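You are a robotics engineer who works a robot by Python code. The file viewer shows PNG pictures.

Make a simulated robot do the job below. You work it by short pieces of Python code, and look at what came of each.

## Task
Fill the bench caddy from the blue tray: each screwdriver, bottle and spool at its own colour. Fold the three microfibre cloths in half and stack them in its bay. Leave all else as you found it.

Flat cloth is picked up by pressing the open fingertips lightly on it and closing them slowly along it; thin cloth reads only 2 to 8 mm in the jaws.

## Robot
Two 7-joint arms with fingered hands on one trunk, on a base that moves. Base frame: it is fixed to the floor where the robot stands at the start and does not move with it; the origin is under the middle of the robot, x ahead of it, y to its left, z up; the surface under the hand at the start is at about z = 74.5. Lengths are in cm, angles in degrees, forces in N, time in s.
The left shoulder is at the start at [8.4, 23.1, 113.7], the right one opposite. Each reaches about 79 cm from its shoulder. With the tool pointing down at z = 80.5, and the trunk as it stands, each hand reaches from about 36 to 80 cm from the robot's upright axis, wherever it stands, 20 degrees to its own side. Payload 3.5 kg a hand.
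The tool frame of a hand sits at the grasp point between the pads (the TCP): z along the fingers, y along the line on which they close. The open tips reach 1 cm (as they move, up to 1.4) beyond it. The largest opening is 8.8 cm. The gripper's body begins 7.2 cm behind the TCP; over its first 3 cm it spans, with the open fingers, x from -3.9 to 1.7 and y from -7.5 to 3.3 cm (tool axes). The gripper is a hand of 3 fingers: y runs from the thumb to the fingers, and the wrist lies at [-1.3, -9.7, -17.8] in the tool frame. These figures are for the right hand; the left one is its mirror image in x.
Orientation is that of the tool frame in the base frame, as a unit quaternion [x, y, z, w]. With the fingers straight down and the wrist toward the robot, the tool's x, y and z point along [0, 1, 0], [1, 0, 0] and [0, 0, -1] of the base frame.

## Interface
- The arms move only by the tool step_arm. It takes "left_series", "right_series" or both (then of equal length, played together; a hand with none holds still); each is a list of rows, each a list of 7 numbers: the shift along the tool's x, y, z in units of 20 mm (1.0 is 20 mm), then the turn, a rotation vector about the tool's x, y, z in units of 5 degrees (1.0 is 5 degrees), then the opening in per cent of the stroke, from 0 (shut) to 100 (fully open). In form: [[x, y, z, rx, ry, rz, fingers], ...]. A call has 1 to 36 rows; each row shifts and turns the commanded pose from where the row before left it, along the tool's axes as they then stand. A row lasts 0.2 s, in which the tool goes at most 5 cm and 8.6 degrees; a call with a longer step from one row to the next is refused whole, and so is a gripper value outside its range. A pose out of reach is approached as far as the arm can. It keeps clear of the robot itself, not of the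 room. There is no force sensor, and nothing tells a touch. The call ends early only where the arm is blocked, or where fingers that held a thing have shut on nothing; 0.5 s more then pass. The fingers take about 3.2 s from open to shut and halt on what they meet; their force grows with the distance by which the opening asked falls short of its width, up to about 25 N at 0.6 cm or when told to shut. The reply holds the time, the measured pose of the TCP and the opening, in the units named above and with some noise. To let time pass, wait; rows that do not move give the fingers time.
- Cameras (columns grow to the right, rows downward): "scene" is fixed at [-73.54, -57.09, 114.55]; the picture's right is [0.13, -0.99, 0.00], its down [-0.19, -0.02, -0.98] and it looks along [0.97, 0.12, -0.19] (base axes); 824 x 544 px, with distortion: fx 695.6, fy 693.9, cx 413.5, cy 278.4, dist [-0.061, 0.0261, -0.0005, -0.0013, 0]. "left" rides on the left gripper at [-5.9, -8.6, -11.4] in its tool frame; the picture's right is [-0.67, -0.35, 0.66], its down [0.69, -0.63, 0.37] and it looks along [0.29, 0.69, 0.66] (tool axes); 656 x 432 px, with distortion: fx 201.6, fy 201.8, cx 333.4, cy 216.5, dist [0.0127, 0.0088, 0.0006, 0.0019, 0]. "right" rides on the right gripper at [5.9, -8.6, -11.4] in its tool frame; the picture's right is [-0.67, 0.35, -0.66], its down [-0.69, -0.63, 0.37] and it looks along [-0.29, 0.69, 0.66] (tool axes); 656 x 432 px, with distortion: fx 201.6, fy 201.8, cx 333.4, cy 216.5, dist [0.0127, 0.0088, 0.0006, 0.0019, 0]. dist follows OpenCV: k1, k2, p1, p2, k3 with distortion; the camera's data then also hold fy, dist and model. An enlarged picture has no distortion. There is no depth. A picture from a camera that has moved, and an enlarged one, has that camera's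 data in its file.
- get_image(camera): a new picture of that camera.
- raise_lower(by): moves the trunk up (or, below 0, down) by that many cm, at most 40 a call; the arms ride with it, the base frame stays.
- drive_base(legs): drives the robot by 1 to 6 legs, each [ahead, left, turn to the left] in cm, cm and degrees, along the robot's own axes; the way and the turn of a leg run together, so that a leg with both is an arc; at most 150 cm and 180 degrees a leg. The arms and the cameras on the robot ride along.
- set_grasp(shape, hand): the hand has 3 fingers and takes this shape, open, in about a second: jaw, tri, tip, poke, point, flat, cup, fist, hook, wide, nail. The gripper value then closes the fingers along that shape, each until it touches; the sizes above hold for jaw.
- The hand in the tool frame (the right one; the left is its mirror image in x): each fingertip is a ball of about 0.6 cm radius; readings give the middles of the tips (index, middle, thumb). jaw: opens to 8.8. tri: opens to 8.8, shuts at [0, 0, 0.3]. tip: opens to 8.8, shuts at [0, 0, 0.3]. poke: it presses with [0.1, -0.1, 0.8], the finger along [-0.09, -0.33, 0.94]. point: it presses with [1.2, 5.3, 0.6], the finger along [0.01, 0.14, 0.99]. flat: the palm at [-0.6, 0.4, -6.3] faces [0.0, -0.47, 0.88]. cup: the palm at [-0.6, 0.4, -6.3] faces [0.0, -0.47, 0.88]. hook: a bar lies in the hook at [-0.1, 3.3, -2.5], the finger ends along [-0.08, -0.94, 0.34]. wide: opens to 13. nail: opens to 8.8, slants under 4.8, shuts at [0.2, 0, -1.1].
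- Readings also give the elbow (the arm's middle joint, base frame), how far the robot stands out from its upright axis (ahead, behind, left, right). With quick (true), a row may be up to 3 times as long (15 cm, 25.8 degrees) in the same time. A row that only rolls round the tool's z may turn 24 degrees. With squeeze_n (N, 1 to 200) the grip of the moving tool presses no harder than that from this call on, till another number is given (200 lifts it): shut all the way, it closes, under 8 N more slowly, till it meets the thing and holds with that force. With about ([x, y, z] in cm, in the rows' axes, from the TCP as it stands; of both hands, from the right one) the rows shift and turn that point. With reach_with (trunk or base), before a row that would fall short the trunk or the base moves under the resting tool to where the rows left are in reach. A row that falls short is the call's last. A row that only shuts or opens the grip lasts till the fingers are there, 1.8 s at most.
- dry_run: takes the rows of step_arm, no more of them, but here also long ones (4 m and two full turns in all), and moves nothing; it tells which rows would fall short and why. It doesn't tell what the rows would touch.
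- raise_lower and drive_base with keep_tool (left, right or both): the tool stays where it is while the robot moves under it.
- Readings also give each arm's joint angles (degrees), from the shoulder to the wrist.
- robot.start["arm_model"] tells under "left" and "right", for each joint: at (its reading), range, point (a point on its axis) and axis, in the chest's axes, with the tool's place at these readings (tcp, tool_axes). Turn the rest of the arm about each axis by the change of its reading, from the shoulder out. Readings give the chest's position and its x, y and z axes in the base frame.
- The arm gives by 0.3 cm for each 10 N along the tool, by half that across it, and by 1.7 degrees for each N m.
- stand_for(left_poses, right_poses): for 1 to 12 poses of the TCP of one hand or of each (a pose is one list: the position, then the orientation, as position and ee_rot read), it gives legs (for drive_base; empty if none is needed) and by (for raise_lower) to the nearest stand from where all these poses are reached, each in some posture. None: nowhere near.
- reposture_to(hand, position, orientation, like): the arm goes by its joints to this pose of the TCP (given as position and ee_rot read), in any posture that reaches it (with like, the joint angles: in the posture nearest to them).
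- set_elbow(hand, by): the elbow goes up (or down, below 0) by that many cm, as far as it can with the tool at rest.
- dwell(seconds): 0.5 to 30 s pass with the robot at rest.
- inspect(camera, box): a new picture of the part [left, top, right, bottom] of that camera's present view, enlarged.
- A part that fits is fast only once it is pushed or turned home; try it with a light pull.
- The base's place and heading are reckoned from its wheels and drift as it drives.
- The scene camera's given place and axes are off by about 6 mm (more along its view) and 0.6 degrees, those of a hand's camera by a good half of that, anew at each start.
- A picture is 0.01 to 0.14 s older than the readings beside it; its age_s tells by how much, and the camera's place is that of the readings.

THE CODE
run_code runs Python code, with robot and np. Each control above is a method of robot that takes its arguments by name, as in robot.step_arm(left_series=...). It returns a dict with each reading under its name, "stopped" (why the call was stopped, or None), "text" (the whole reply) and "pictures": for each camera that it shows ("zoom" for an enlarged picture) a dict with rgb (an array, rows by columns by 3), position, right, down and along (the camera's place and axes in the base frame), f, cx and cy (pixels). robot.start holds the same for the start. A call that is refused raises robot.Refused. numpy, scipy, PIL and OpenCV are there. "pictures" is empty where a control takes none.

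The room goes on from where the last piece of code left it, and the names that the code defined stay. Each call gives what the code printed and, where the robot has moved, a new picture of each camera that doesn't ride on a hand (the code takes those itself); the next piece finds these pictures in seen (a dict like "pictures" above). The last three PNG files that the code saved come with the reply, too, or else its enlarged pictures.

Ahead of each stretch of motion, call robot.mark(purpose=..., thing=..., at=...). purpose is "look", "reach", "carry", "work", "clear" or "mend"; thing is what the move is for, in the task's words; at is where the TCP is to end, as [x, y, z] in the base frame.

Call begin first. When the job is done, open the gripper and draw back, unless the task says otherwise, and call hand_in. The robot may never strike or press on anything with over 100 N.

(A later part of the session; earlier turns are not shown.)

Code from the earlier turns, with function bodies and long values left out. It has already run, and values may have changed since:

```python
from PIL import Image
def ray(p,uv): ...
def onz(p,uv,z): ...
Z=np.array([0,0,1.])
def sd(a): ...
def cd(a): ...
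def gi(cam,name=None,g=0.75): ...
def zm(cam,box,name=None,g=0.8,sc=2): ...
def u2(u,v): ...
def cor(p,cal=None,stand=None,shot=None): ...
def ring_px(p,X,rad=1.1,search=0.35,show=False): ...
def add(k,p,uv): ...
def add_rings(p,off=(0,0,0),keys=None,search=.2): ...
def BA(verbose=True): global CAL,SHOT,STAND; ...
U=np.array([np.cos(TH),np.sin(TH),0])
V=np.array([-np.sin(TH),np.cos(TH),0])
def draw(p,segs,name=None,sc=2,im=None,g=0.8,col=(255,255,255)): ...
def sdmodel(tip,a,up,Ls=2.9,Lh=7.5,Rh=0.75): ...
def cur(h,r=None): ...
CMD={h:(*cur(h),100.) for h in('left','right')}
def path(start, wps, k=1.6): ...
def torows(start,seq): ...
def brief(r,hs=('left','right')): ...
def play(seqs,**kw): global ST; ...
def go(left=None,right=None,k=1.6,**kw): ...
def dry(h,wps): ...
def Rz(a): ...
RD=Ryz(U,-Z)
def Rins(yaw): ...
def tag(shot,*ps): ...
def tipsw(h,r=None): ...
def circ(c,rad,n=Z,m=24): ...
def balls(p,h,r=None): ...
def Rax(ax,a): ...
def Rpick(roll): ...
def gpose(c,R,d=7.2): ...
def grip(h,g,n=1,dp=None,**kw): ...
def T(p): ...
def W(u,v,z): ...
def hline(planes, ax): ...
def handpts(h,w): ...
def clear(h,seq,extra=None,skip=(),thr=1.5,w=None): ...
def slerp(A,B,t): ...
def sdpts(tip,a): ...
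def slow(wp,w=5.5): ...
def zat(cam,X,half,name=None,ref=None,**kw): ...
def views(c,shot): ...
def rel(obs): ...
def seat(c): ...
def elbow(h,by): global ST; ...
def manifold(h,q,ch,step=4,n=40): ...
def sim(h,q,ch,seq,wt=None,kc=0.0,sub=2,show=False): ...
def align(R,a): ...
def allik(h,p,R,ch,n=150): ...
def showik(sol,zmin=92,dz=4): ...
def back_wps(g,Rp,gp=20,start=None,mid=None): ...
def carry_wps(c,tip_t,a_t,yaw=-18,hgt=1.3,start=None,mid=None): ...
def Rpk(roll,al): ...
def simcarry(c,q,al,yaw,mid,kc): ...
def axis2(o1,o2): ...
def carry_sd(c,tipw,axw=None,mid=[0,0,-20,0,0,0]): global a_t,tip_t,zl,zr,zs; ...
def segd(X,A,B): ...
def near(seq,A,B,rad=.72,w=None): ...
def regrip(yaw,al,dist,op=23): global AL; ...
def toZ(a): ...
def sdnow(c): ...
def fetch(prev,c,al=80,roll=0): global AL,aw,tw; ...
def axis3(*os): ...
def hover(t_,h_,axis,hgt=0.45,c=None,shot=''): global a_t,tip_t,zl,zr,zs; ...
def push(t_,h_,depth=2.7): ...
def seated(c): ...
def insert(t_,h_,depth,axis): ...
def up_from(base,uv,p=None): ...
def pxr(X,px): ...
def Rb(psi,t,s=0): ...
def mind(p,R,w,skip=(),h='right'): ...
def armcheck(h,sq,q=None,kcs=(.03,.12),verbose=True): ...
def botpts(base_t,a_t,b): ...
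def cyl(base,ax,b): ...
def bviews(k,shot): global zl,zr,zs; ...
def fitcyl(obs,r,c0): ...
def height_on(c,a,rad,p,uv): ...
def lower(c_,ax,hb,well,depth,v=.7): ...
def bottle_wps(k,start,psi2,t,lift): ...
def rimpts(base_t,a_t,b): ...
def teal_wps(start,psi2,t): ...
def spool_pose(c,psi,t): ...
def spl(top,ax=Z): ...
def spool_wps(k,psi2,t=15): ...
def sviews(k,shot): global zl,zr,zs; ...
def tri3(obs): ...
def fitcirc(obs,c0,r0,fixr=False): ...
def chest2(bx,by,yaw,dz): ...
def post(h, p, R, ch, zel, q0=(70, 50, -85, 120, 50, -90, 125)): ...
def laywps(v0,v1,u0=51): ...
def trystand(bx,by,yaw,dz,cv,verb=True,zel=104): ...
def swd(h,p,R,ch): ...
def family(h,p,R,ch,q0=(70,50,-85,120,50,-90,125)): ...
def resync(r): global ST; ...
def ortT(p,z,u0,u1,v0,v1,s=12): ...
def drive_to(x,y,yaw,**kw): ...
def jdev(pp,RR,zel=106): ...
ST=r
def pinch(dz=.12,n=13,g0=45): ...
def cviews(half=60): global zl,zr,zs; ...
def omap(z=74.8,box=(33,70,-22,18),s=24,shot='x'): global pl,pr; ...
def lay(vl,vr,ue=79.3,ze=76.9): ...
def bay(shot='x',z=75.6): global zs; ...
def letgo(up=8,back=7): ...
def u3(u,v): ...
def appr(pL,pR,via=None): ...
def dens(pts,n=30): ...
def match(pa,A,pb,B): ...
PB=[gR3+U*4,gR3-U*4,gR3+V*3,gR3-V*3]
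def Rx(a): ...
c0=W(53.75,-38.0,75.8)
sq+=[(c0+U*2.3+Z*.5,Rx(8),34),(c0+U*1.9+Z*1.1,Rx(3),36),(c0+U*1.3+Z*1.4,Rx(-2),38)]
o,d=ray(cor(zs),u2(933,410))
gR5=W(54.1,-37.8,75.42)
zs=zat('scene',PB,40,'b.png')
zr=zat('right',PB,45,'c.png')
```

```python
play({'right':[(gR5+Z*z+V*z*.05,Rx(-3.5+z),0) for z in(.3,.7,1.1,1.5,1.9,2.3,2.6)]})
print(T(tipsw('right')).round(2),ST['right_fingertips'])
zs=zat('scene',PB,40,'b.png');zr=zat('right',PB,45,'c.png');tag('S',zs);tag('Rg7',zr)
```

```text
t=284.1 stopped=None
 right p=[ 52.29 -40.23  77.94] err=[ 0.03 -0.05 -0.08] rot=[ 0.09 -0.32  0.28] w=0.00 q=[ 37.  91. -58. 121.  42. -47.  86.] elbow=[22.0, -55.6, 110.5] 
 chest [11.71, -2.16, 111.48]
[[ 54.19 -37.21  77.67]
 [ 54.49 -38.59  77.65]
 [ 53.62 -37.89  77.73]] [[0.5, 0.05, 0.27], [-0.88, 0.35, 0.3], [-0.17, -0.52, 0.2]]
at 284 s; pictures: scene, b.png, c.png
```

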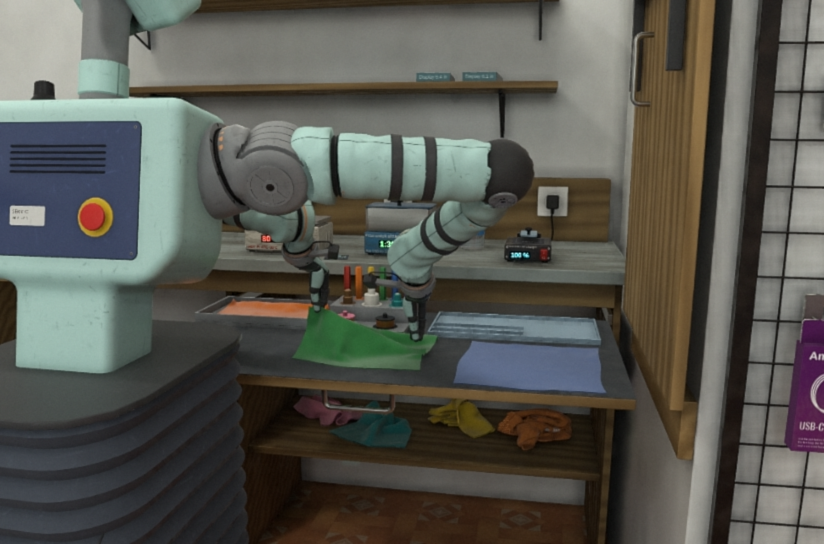

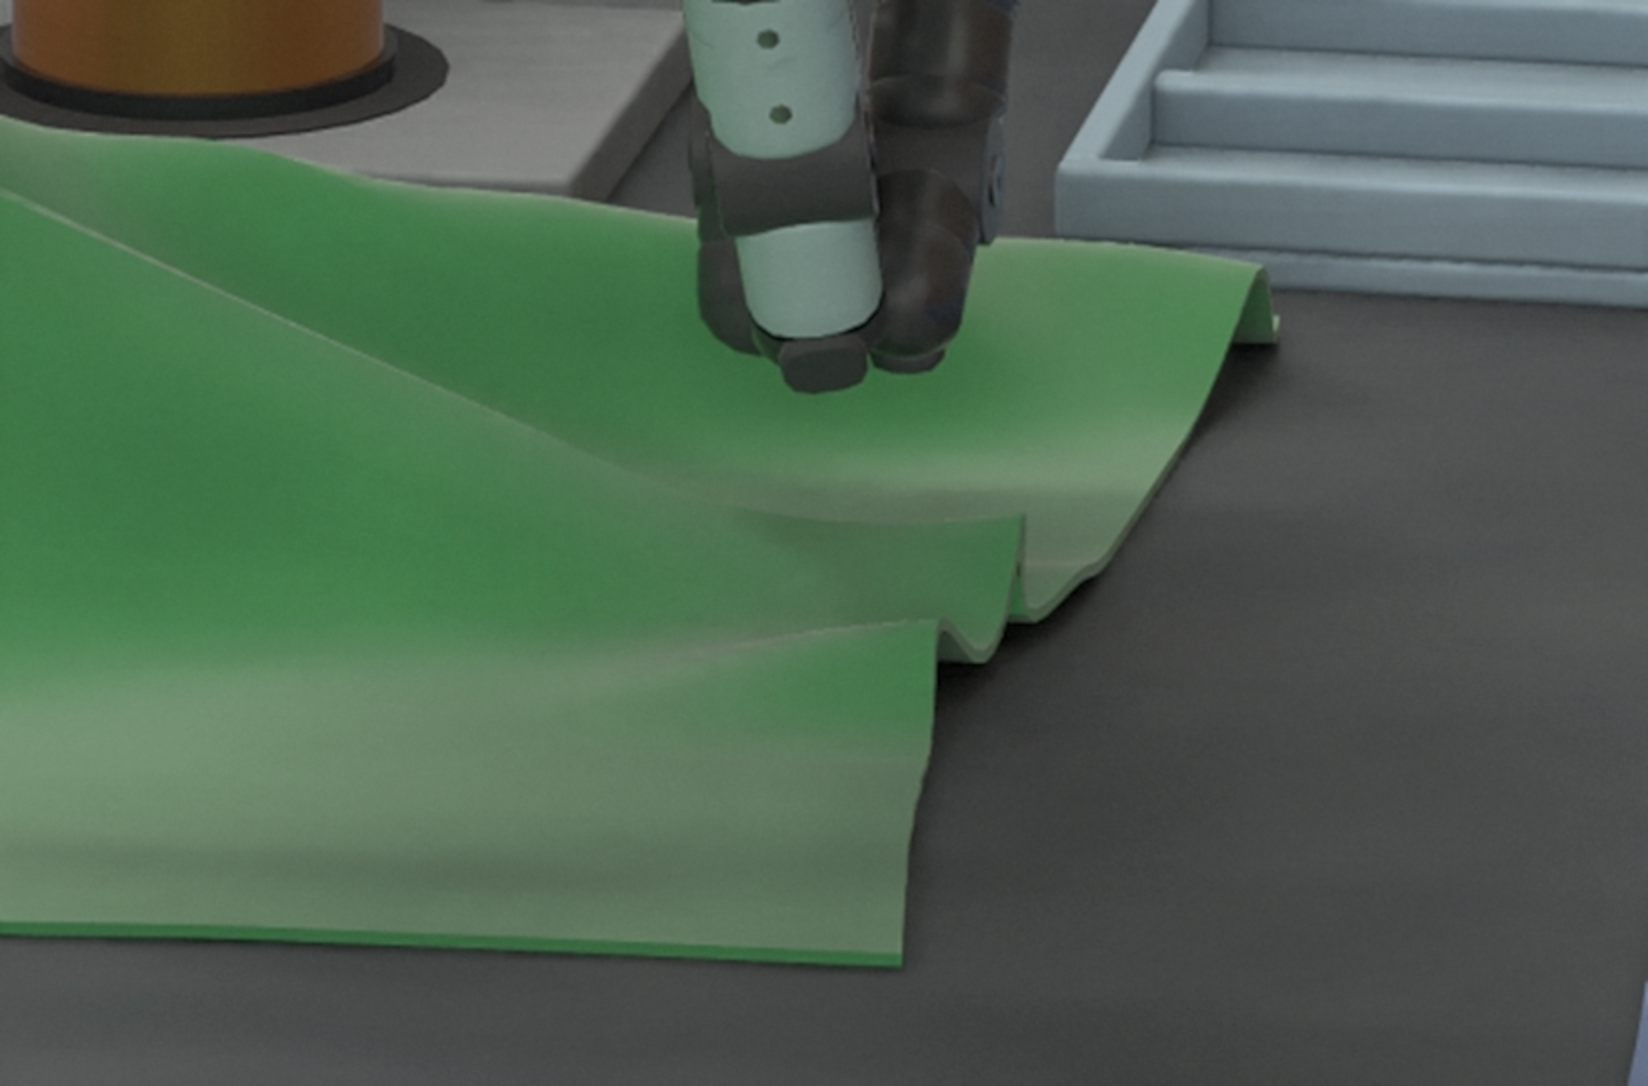

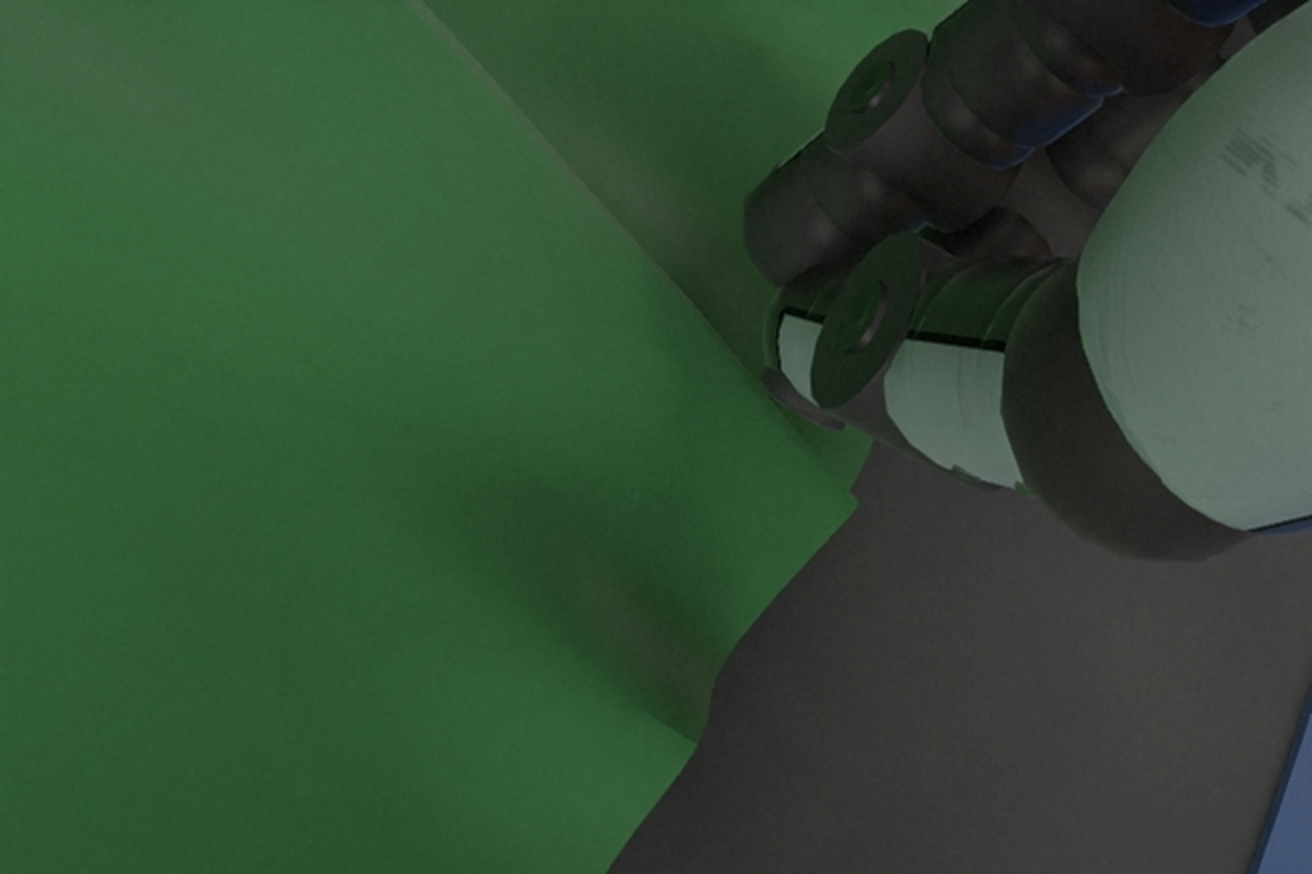

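```python
robot.mark(purpose='mend',thing='green microfibre cloth',at=list(W(54,-36,76.5).round(1)))
go(left=[(W(53.8,-18.6,87),RD,0,.8)],right=[(W(54,-39.5,81),RD,34,1.0)],k=1)
zs=zat('scene',[W(42,-41,75),W(64,-41,75),W(53,-28,81)],40,'b.png');tag('S',zs)
zr=zat('right',[W(48,-40,75),W(60,-40,75),W(54,-30,79)],55,'c.png');tag('Rg8',zr)
pr=gi('right');pr['cam']='right';tag('Rg8',pr);Image.fromarray(ortT(pr,74.8,36,70,-48,-14,24)).save('a.png')
```

```text
t=286.1 stopped=None
 left p=[ 52.85 -21.18  87.01] err=[-0.01 -0.06  0.01] rot=[ 0.25  0.08 -0.29] w=0.71 q=[  97.    3.  -80.   83.   82. -111.  137.] elbow=[46.1, 9.1, 108.4]
 right p=[ 52.11 -41.98  80.99] err=[ 0.04  0.03 -0.01] rot=[ 0.08 -0.08  0.28] w=3.03 q=[ 40.  97. -58. 122.  51. -44.  80.] elbow=[21.0, -55.7, 113.7] 
 chest [11.72, -2.16, 111.48]
at 286 s; pictures: scene, b.png, c.png, a.png
```

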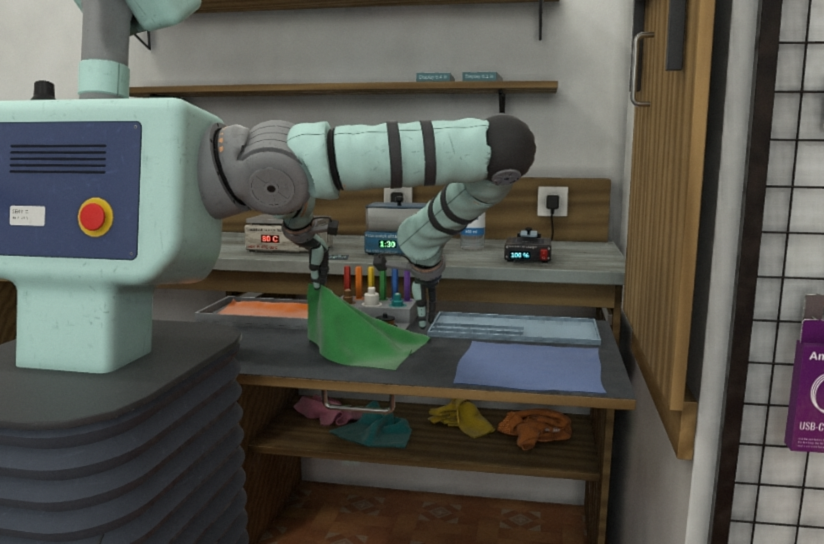

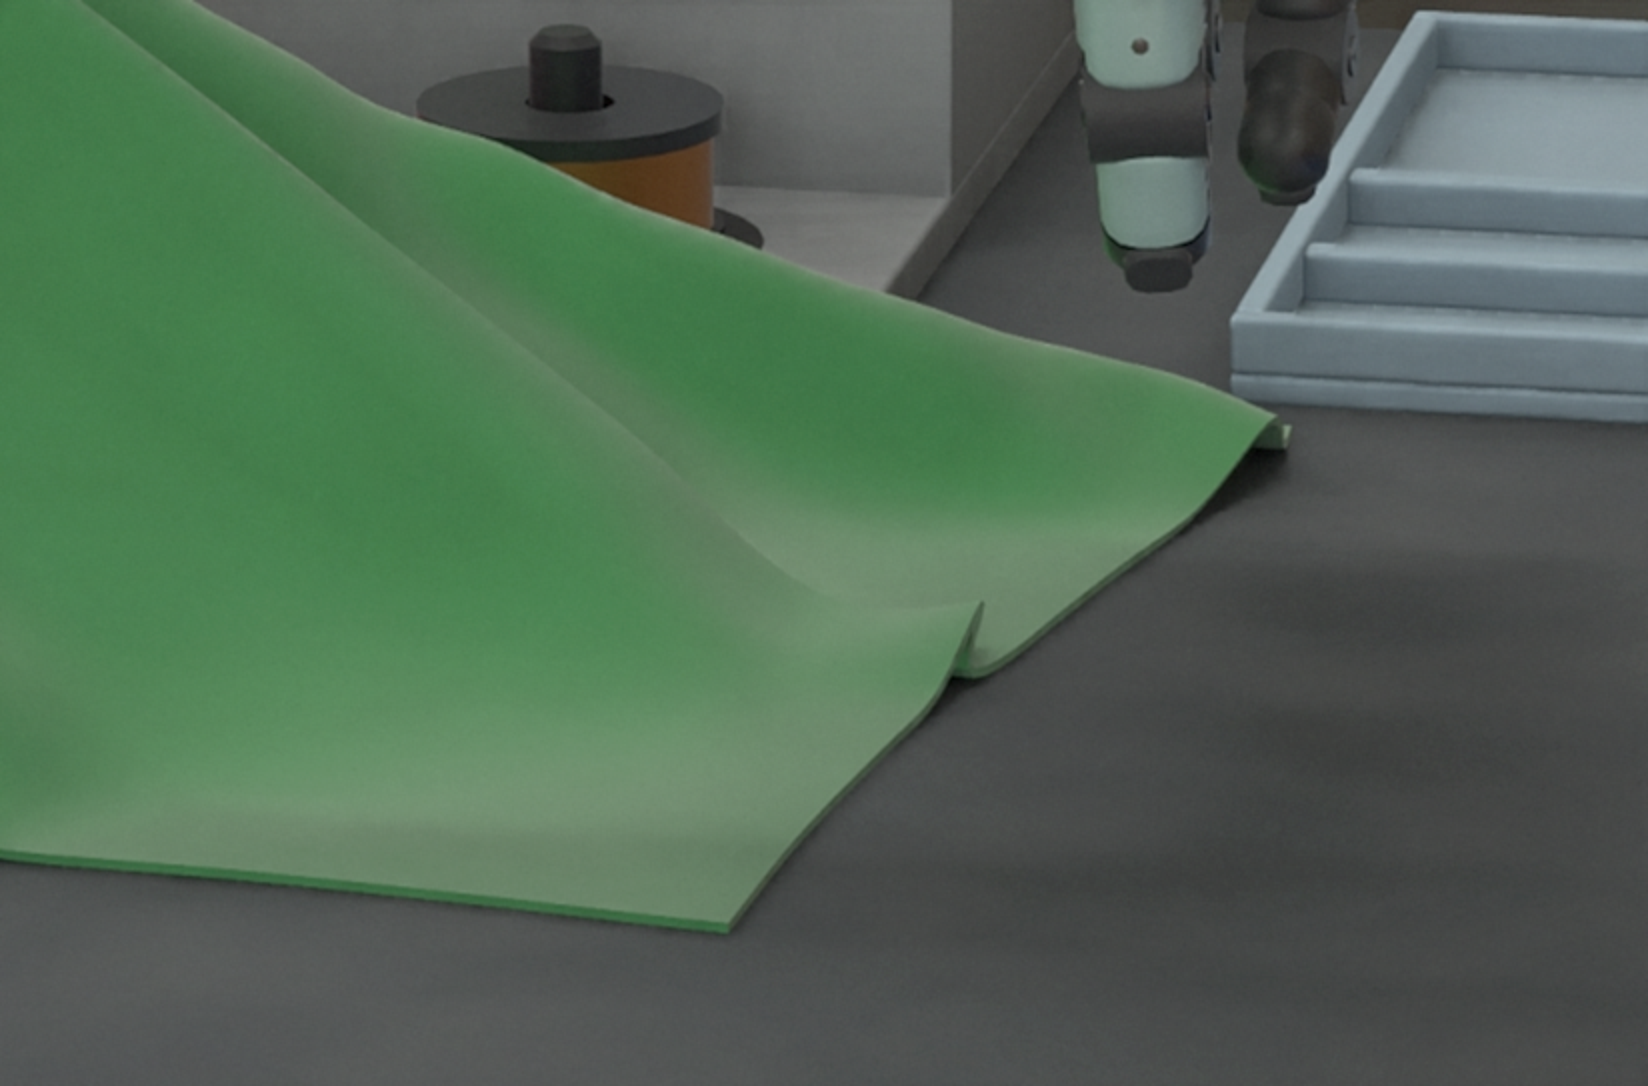

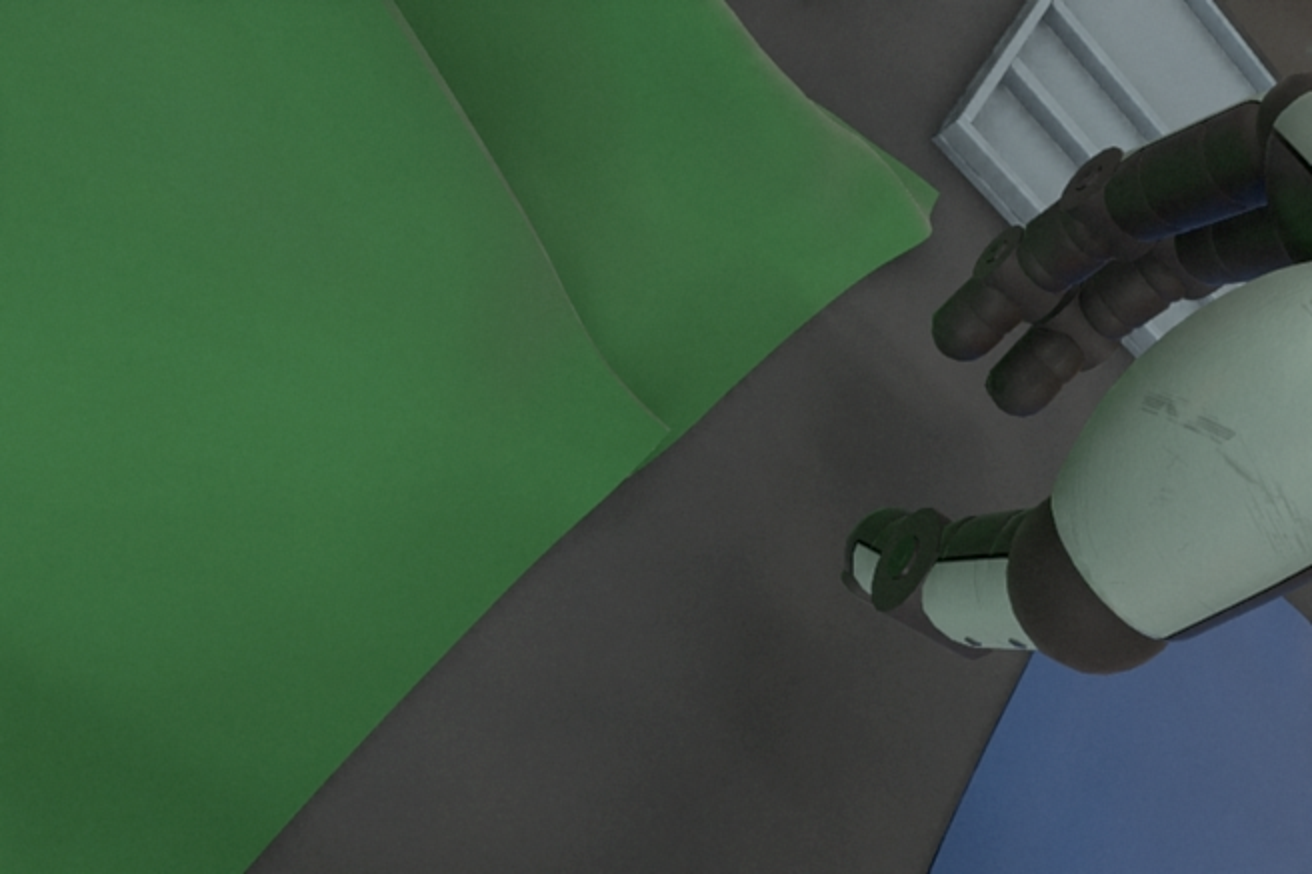

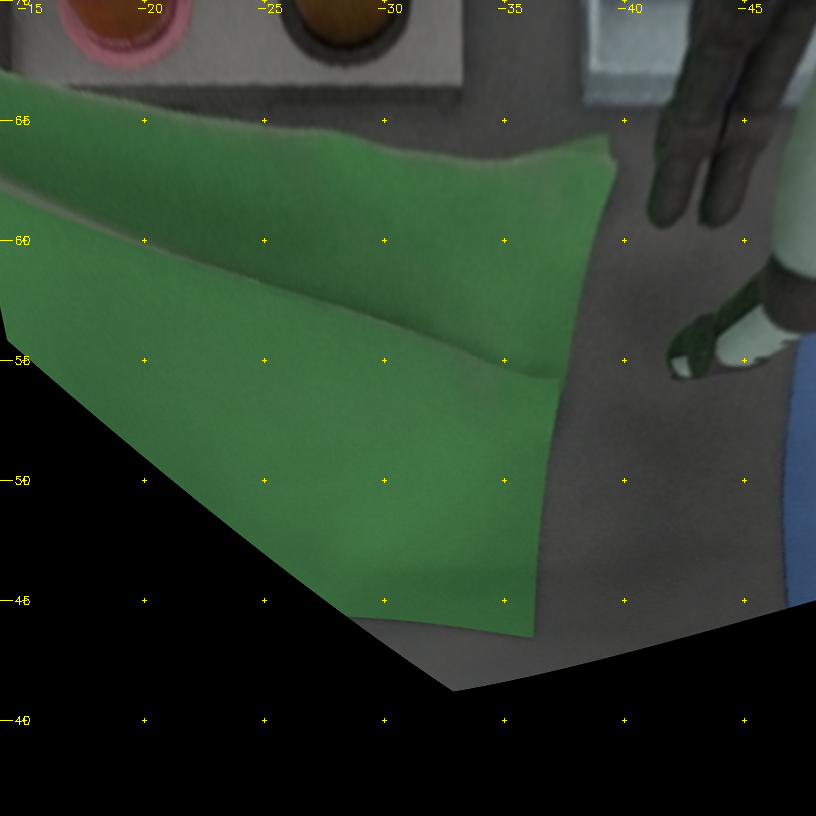

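```python
go(left=[(W(53.5,-17.0,80.5),RD,0,1.0)],k=1)
zs=zat('scene',[W(42,-41,75),W(64,-41,75),W(53,-12,81)],40,'b.png');tag('S',zs)
zr=zat('right',[W(51,-38,75),W(57,-38,75),W(54,-34,76)],25,'c.png');tag('Rg9',zr)
pr=gi('right');pr['cam']='right';tag('Rg9',pr);Image.fromarray(ortT(pr,74.8,36,70,-48,-14,24)).save('a.png')
```

```text
t=288.5 stopped=None
 left p=[ 52.63 -19.52  80.46] err=[-0.01 -0.01 -0.04] rot=[ 0.24  0.08 -0.21] w=0.71 q=[  90.    3.  -85.   83.   73. -105.  137.] elbow=[45.8, 10.3, 104.6] 
 chest [11.72, -2.15, 111.48]
at 289 s; pictures: scene, b.png, c.png, a.png
```

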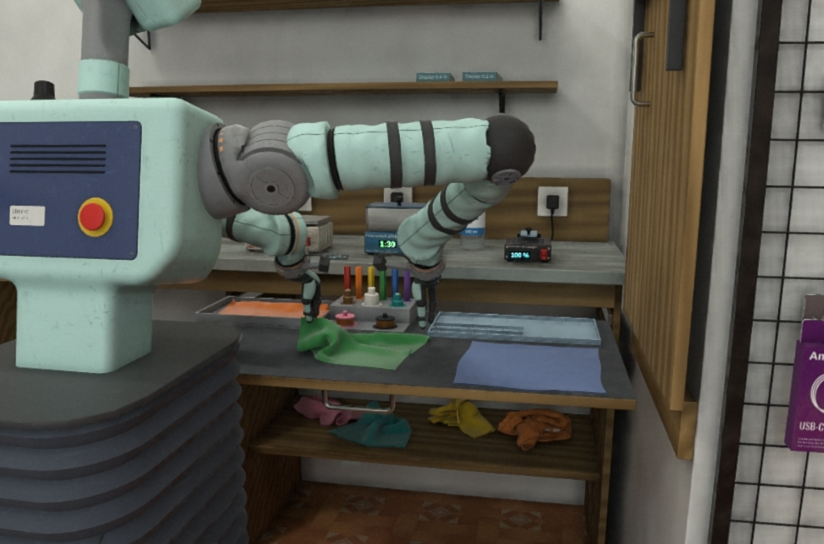

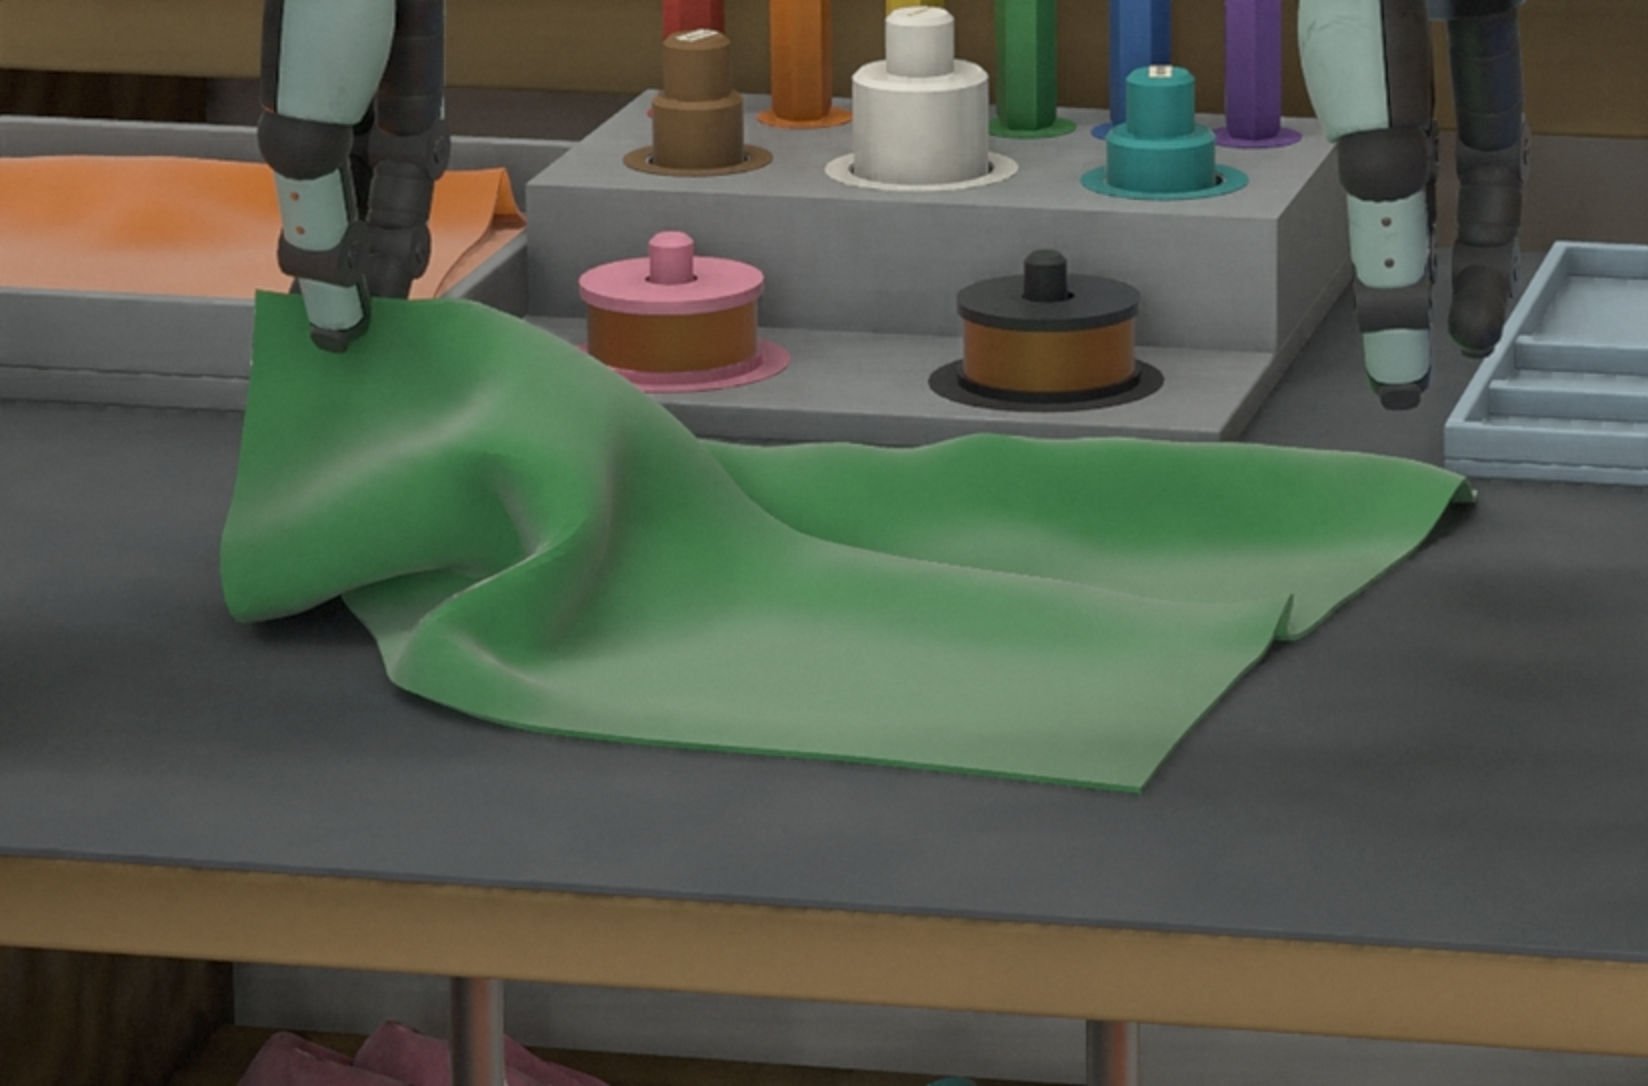

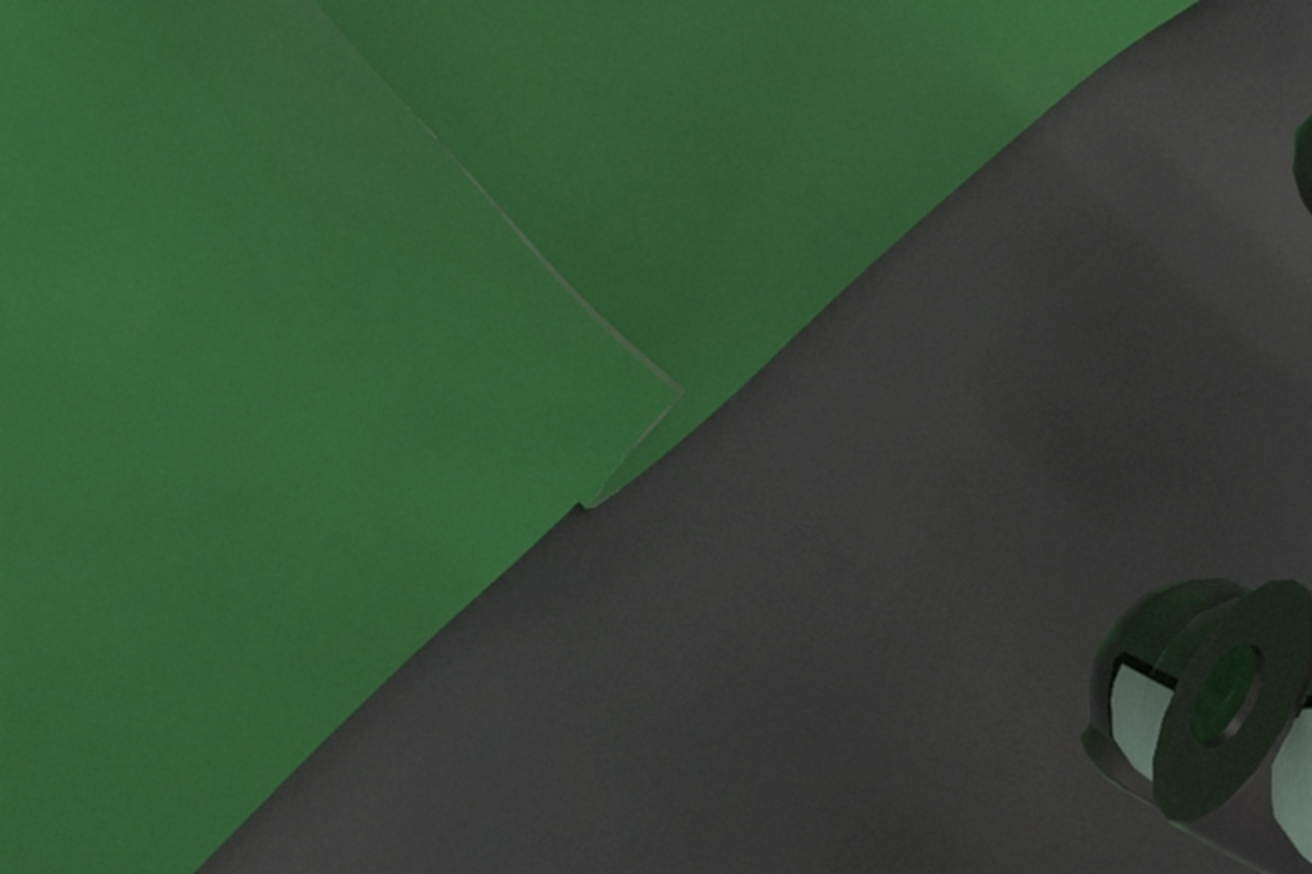

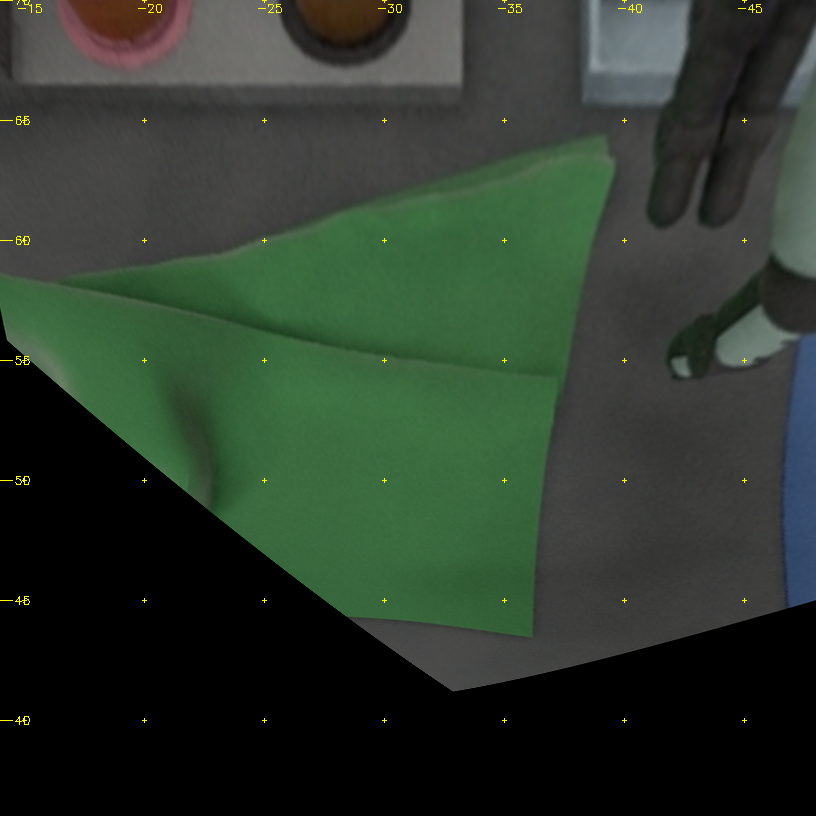

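```python
def Rxy(a,yaw): return Rz(yaw)@RD@Rax([1,0,0],a)
c0=W(53.9,-35.35,75.3)
robot.mark(purpose='mend',thing='green microfibre cloth',at=list(c0.round(1)))
sq=path(CMD['right'],[(c0+Z*2.2,Rxy(-1,-8),42,1.5),(c0+Z*.8,Rxy(-1,-8),42,1),(c0,Rxy(-1,-8),42,.4)],k=1)
sq+=[(c0,Rxy(-1,-8),g) for g in(47,52,57,62,67,72)]
play({'right':sq})
print(T(tipsw('right')).round(2))
PB=[c0+U*5,c0-U*5,c0+V*3,c0-V*3]
zs=zat('scene',PB+[W(41,-37,75)],40,'b.png');tag('S',zs);zr=zat('right',PB,45,'c.png')
```

```text
t=293.0 stopped=None
 right p=[ 52.17 -37.83  75.52] err=[0.   0.03 0.22] rot=[-0.01 -0.22 -0.09] w=6.54 q=[ 38.  83. -60. 122.  39. -61. 101.] elbow=[23.7, -54.8, 106.8] 
 chest [11.6, -2.07, 111.51]
[[ 57.36 -35.27  75.36]
 [ 57.4  -36.73  75.3 ]
 [ 49.49 -34.56  75.24]]
at 293 s; pictures: scene, b.png, c.png
```

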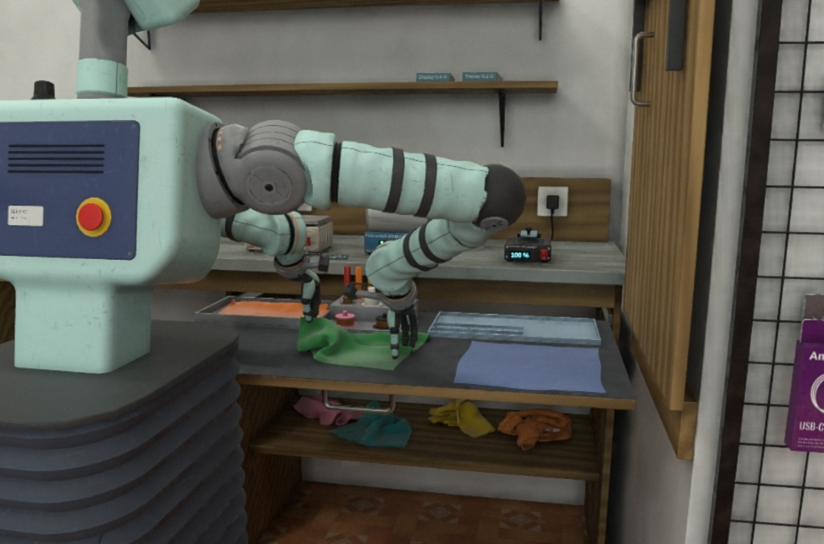

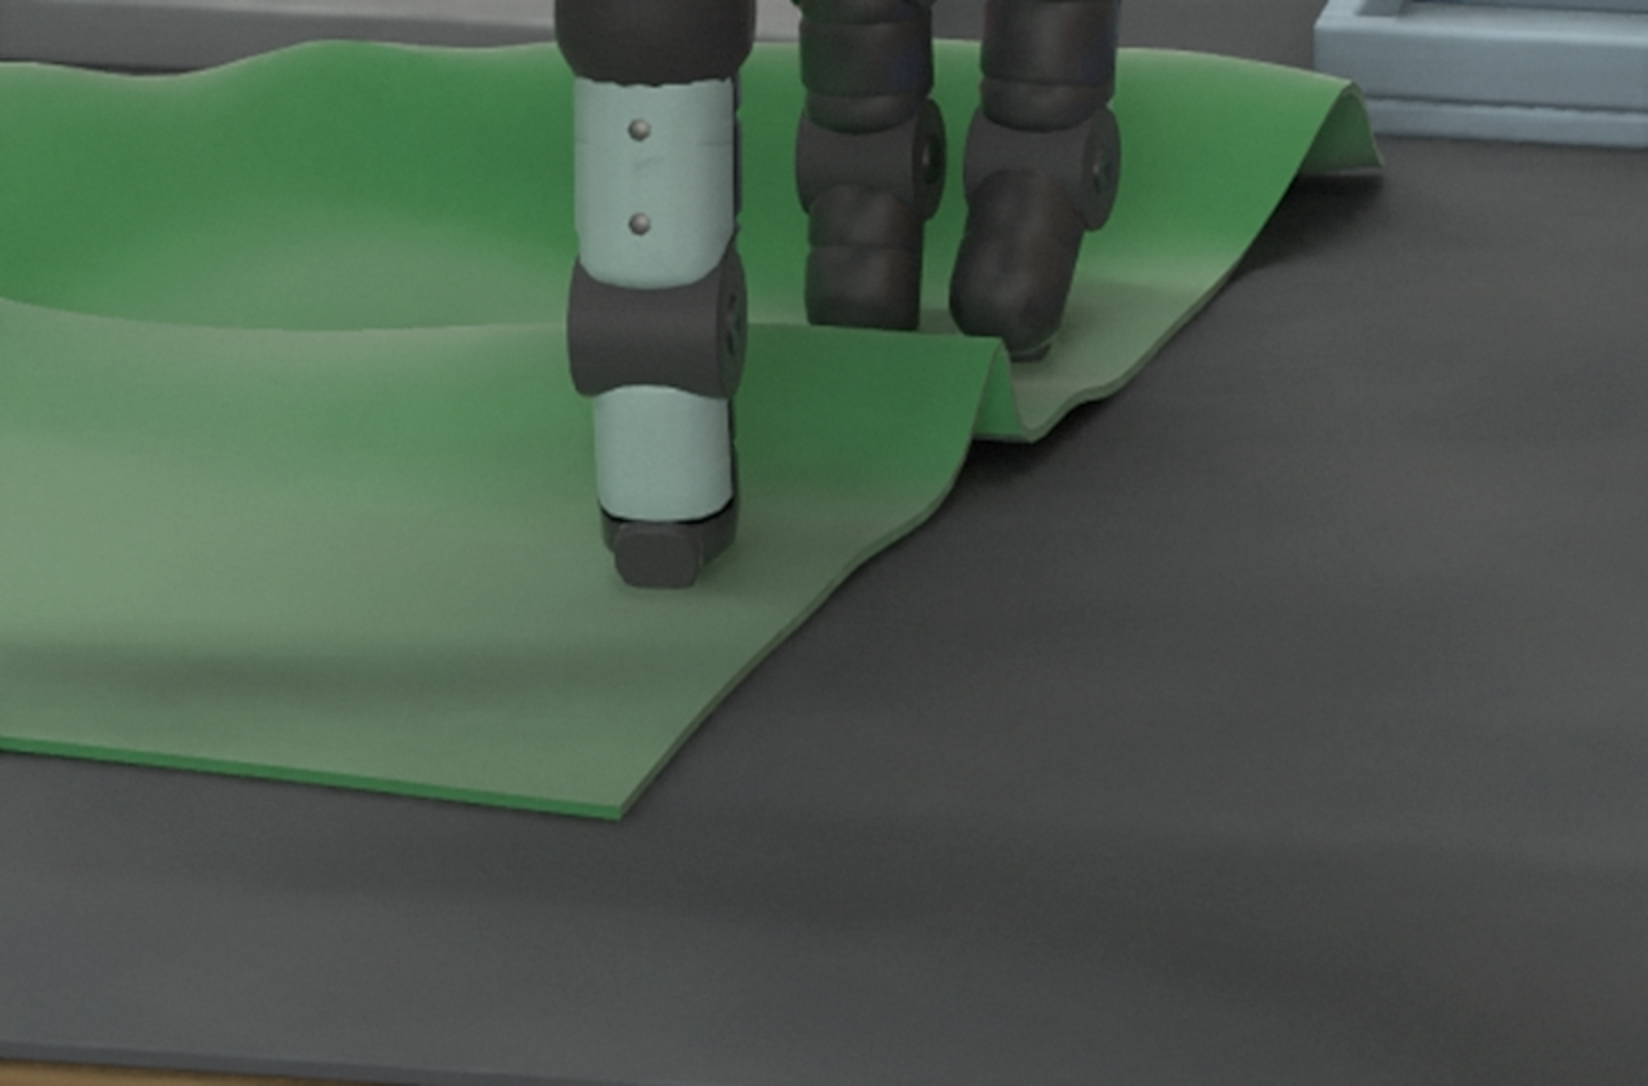

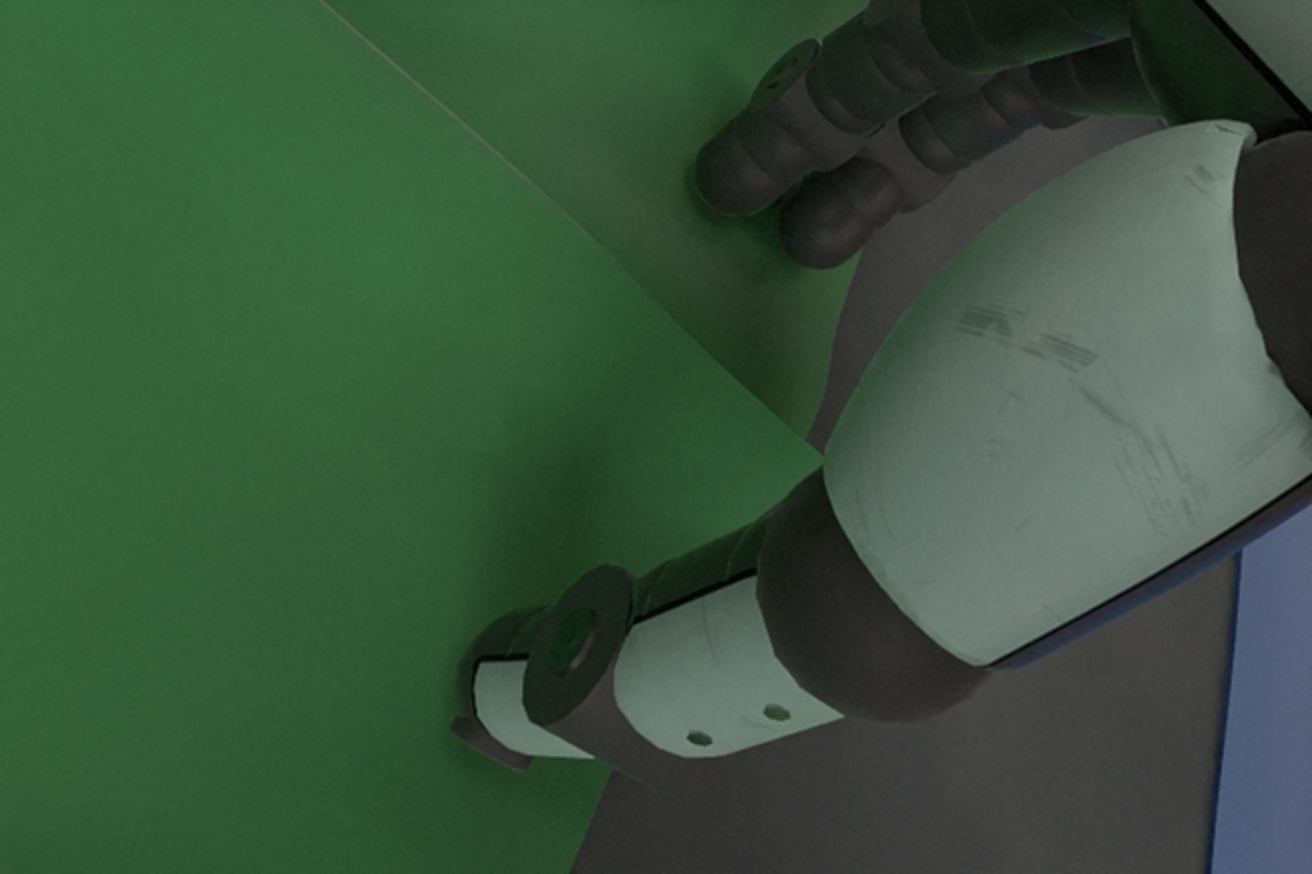

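```python
print(CMD)
pr=robot.get_image(camera='right'); pl=robot.get_image(camera='left')
print(pr['text'])
from PIL import Image
Image.fromarray(pr['pictures']['right']['rgb']).resize((1312,864),Image.LANCZOS).save('a.png')
Image.fromarray(pl['pictures']['left']['rgb']).resize((1312,864),Image.LANCZOS).save('b.png')
```

```text
{'left': (array([ 52.64, -19.51,  80.5 ]), array([[ 0.05,  1.  ,  0.  ],
       [ 1.  , -0.05,  0.  ],
       [ 0.  ,  0.  , -1.  ]]), np.float64(0.0)), 'right': (array([ 52.17, -37.86,  75.3 ]), array([[ 0.19,  0.98,  0.02],
       [ 0.98, -0.19, -0.  ],
       [ 0.  ,  0.02, -1.  ]]), 72)}
taken
at 293 s; pictures: a.png, b.png
```

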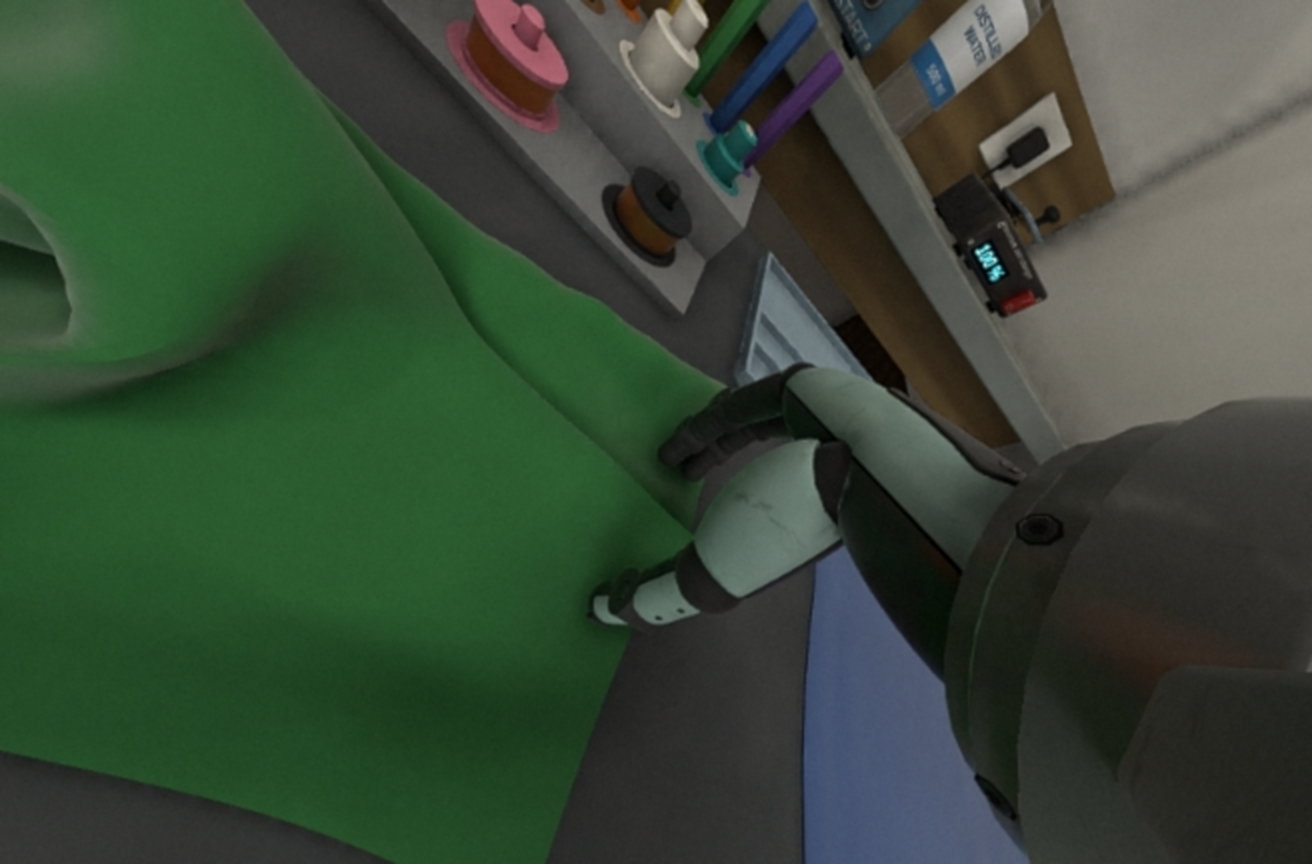

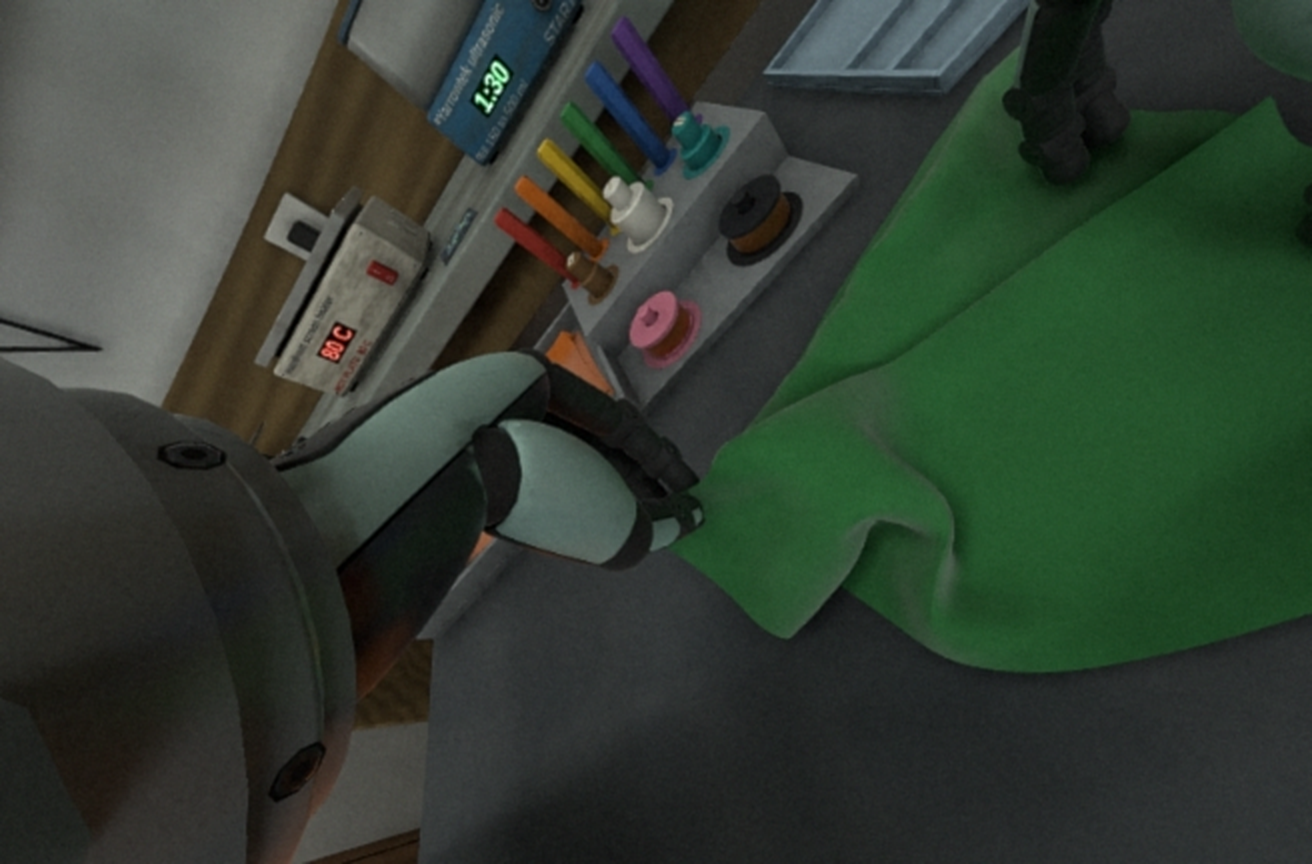

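```python
print(ST['text'])
print([T(x) for x in tipsw('right')]); print([T(x) for x in tipsw('left')])
za=zat('left',[W(48,-38,75),W(60,-38,75),W(54,-32,77)],50,'b.png')
zb=zat('right',[W(48,-38,75),W(60,-38,75),W(54,-30,77)],60,'c.png')
omap(74.8,(38,70,-44,-10),24,'g20')
```

```text
time: 293.0
left_position: [52.58, -19.49, 80.55]
left_ee_rot: [0.725, 0.689, 0.001, -0.001]
left_width: 0.71
left_shape: jaw
left_fingertips: [[-0.46, 0.93, 0.25], [0.94, 0.99, 0.2], [-0.13, -0.31, 0.09]]
left_joint angles: [90.0, 3.1, -85.2, 82.9, 73.3, -104.9, 136.5]
left_elbow: [45.7, 10.3, 104.6]
right_position: [52.17, -37.83, 75.52]
right_ee_rot: [0.77, 0.637, 0.007, 0.008]
right_width: 6.54
right_shape: jaw
right_fingertips: [[0.54, 3.41, 0.23], [-0.9, 3.66, 0.3], [0.13, -4.48, 0.18]]
right_joint angles: [37.7, 82.8, -60.2, 121.7, 38.9, -61.3, 101.2]
right_elbow: [23.7, -54.8, 106.8]
right joints allow a turn about the tool's z of: [40.0, -30.0]
trunk travel left (down, up): [-19.4, 26.1]
robot x, y, heading: [9.0, -1.88, -2.5]
stands out: [51.0, 26.0, 31.0, 59.0]
chest position: [11.6, -2.07, 111.51]
chest axes: [[0.9824, -0.0441, -0.1813], [0.0451, 0.999, 0.0014], [0.181, -0.0096, 0.9834]]
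[array([ 57.36, -35.27,  75.36]), array([ 57.4 , -36.73,  75.3 ]), array([ 49.49, -34.56,  75.24])]
[array([ 54.37, -17.45,  80.3 ]), array([ 54.44, -16.05,  80.35]), array([ 53.13, -17.11,  80.46])]
at 293 s; pictures: b.png, c.png, a.png
```

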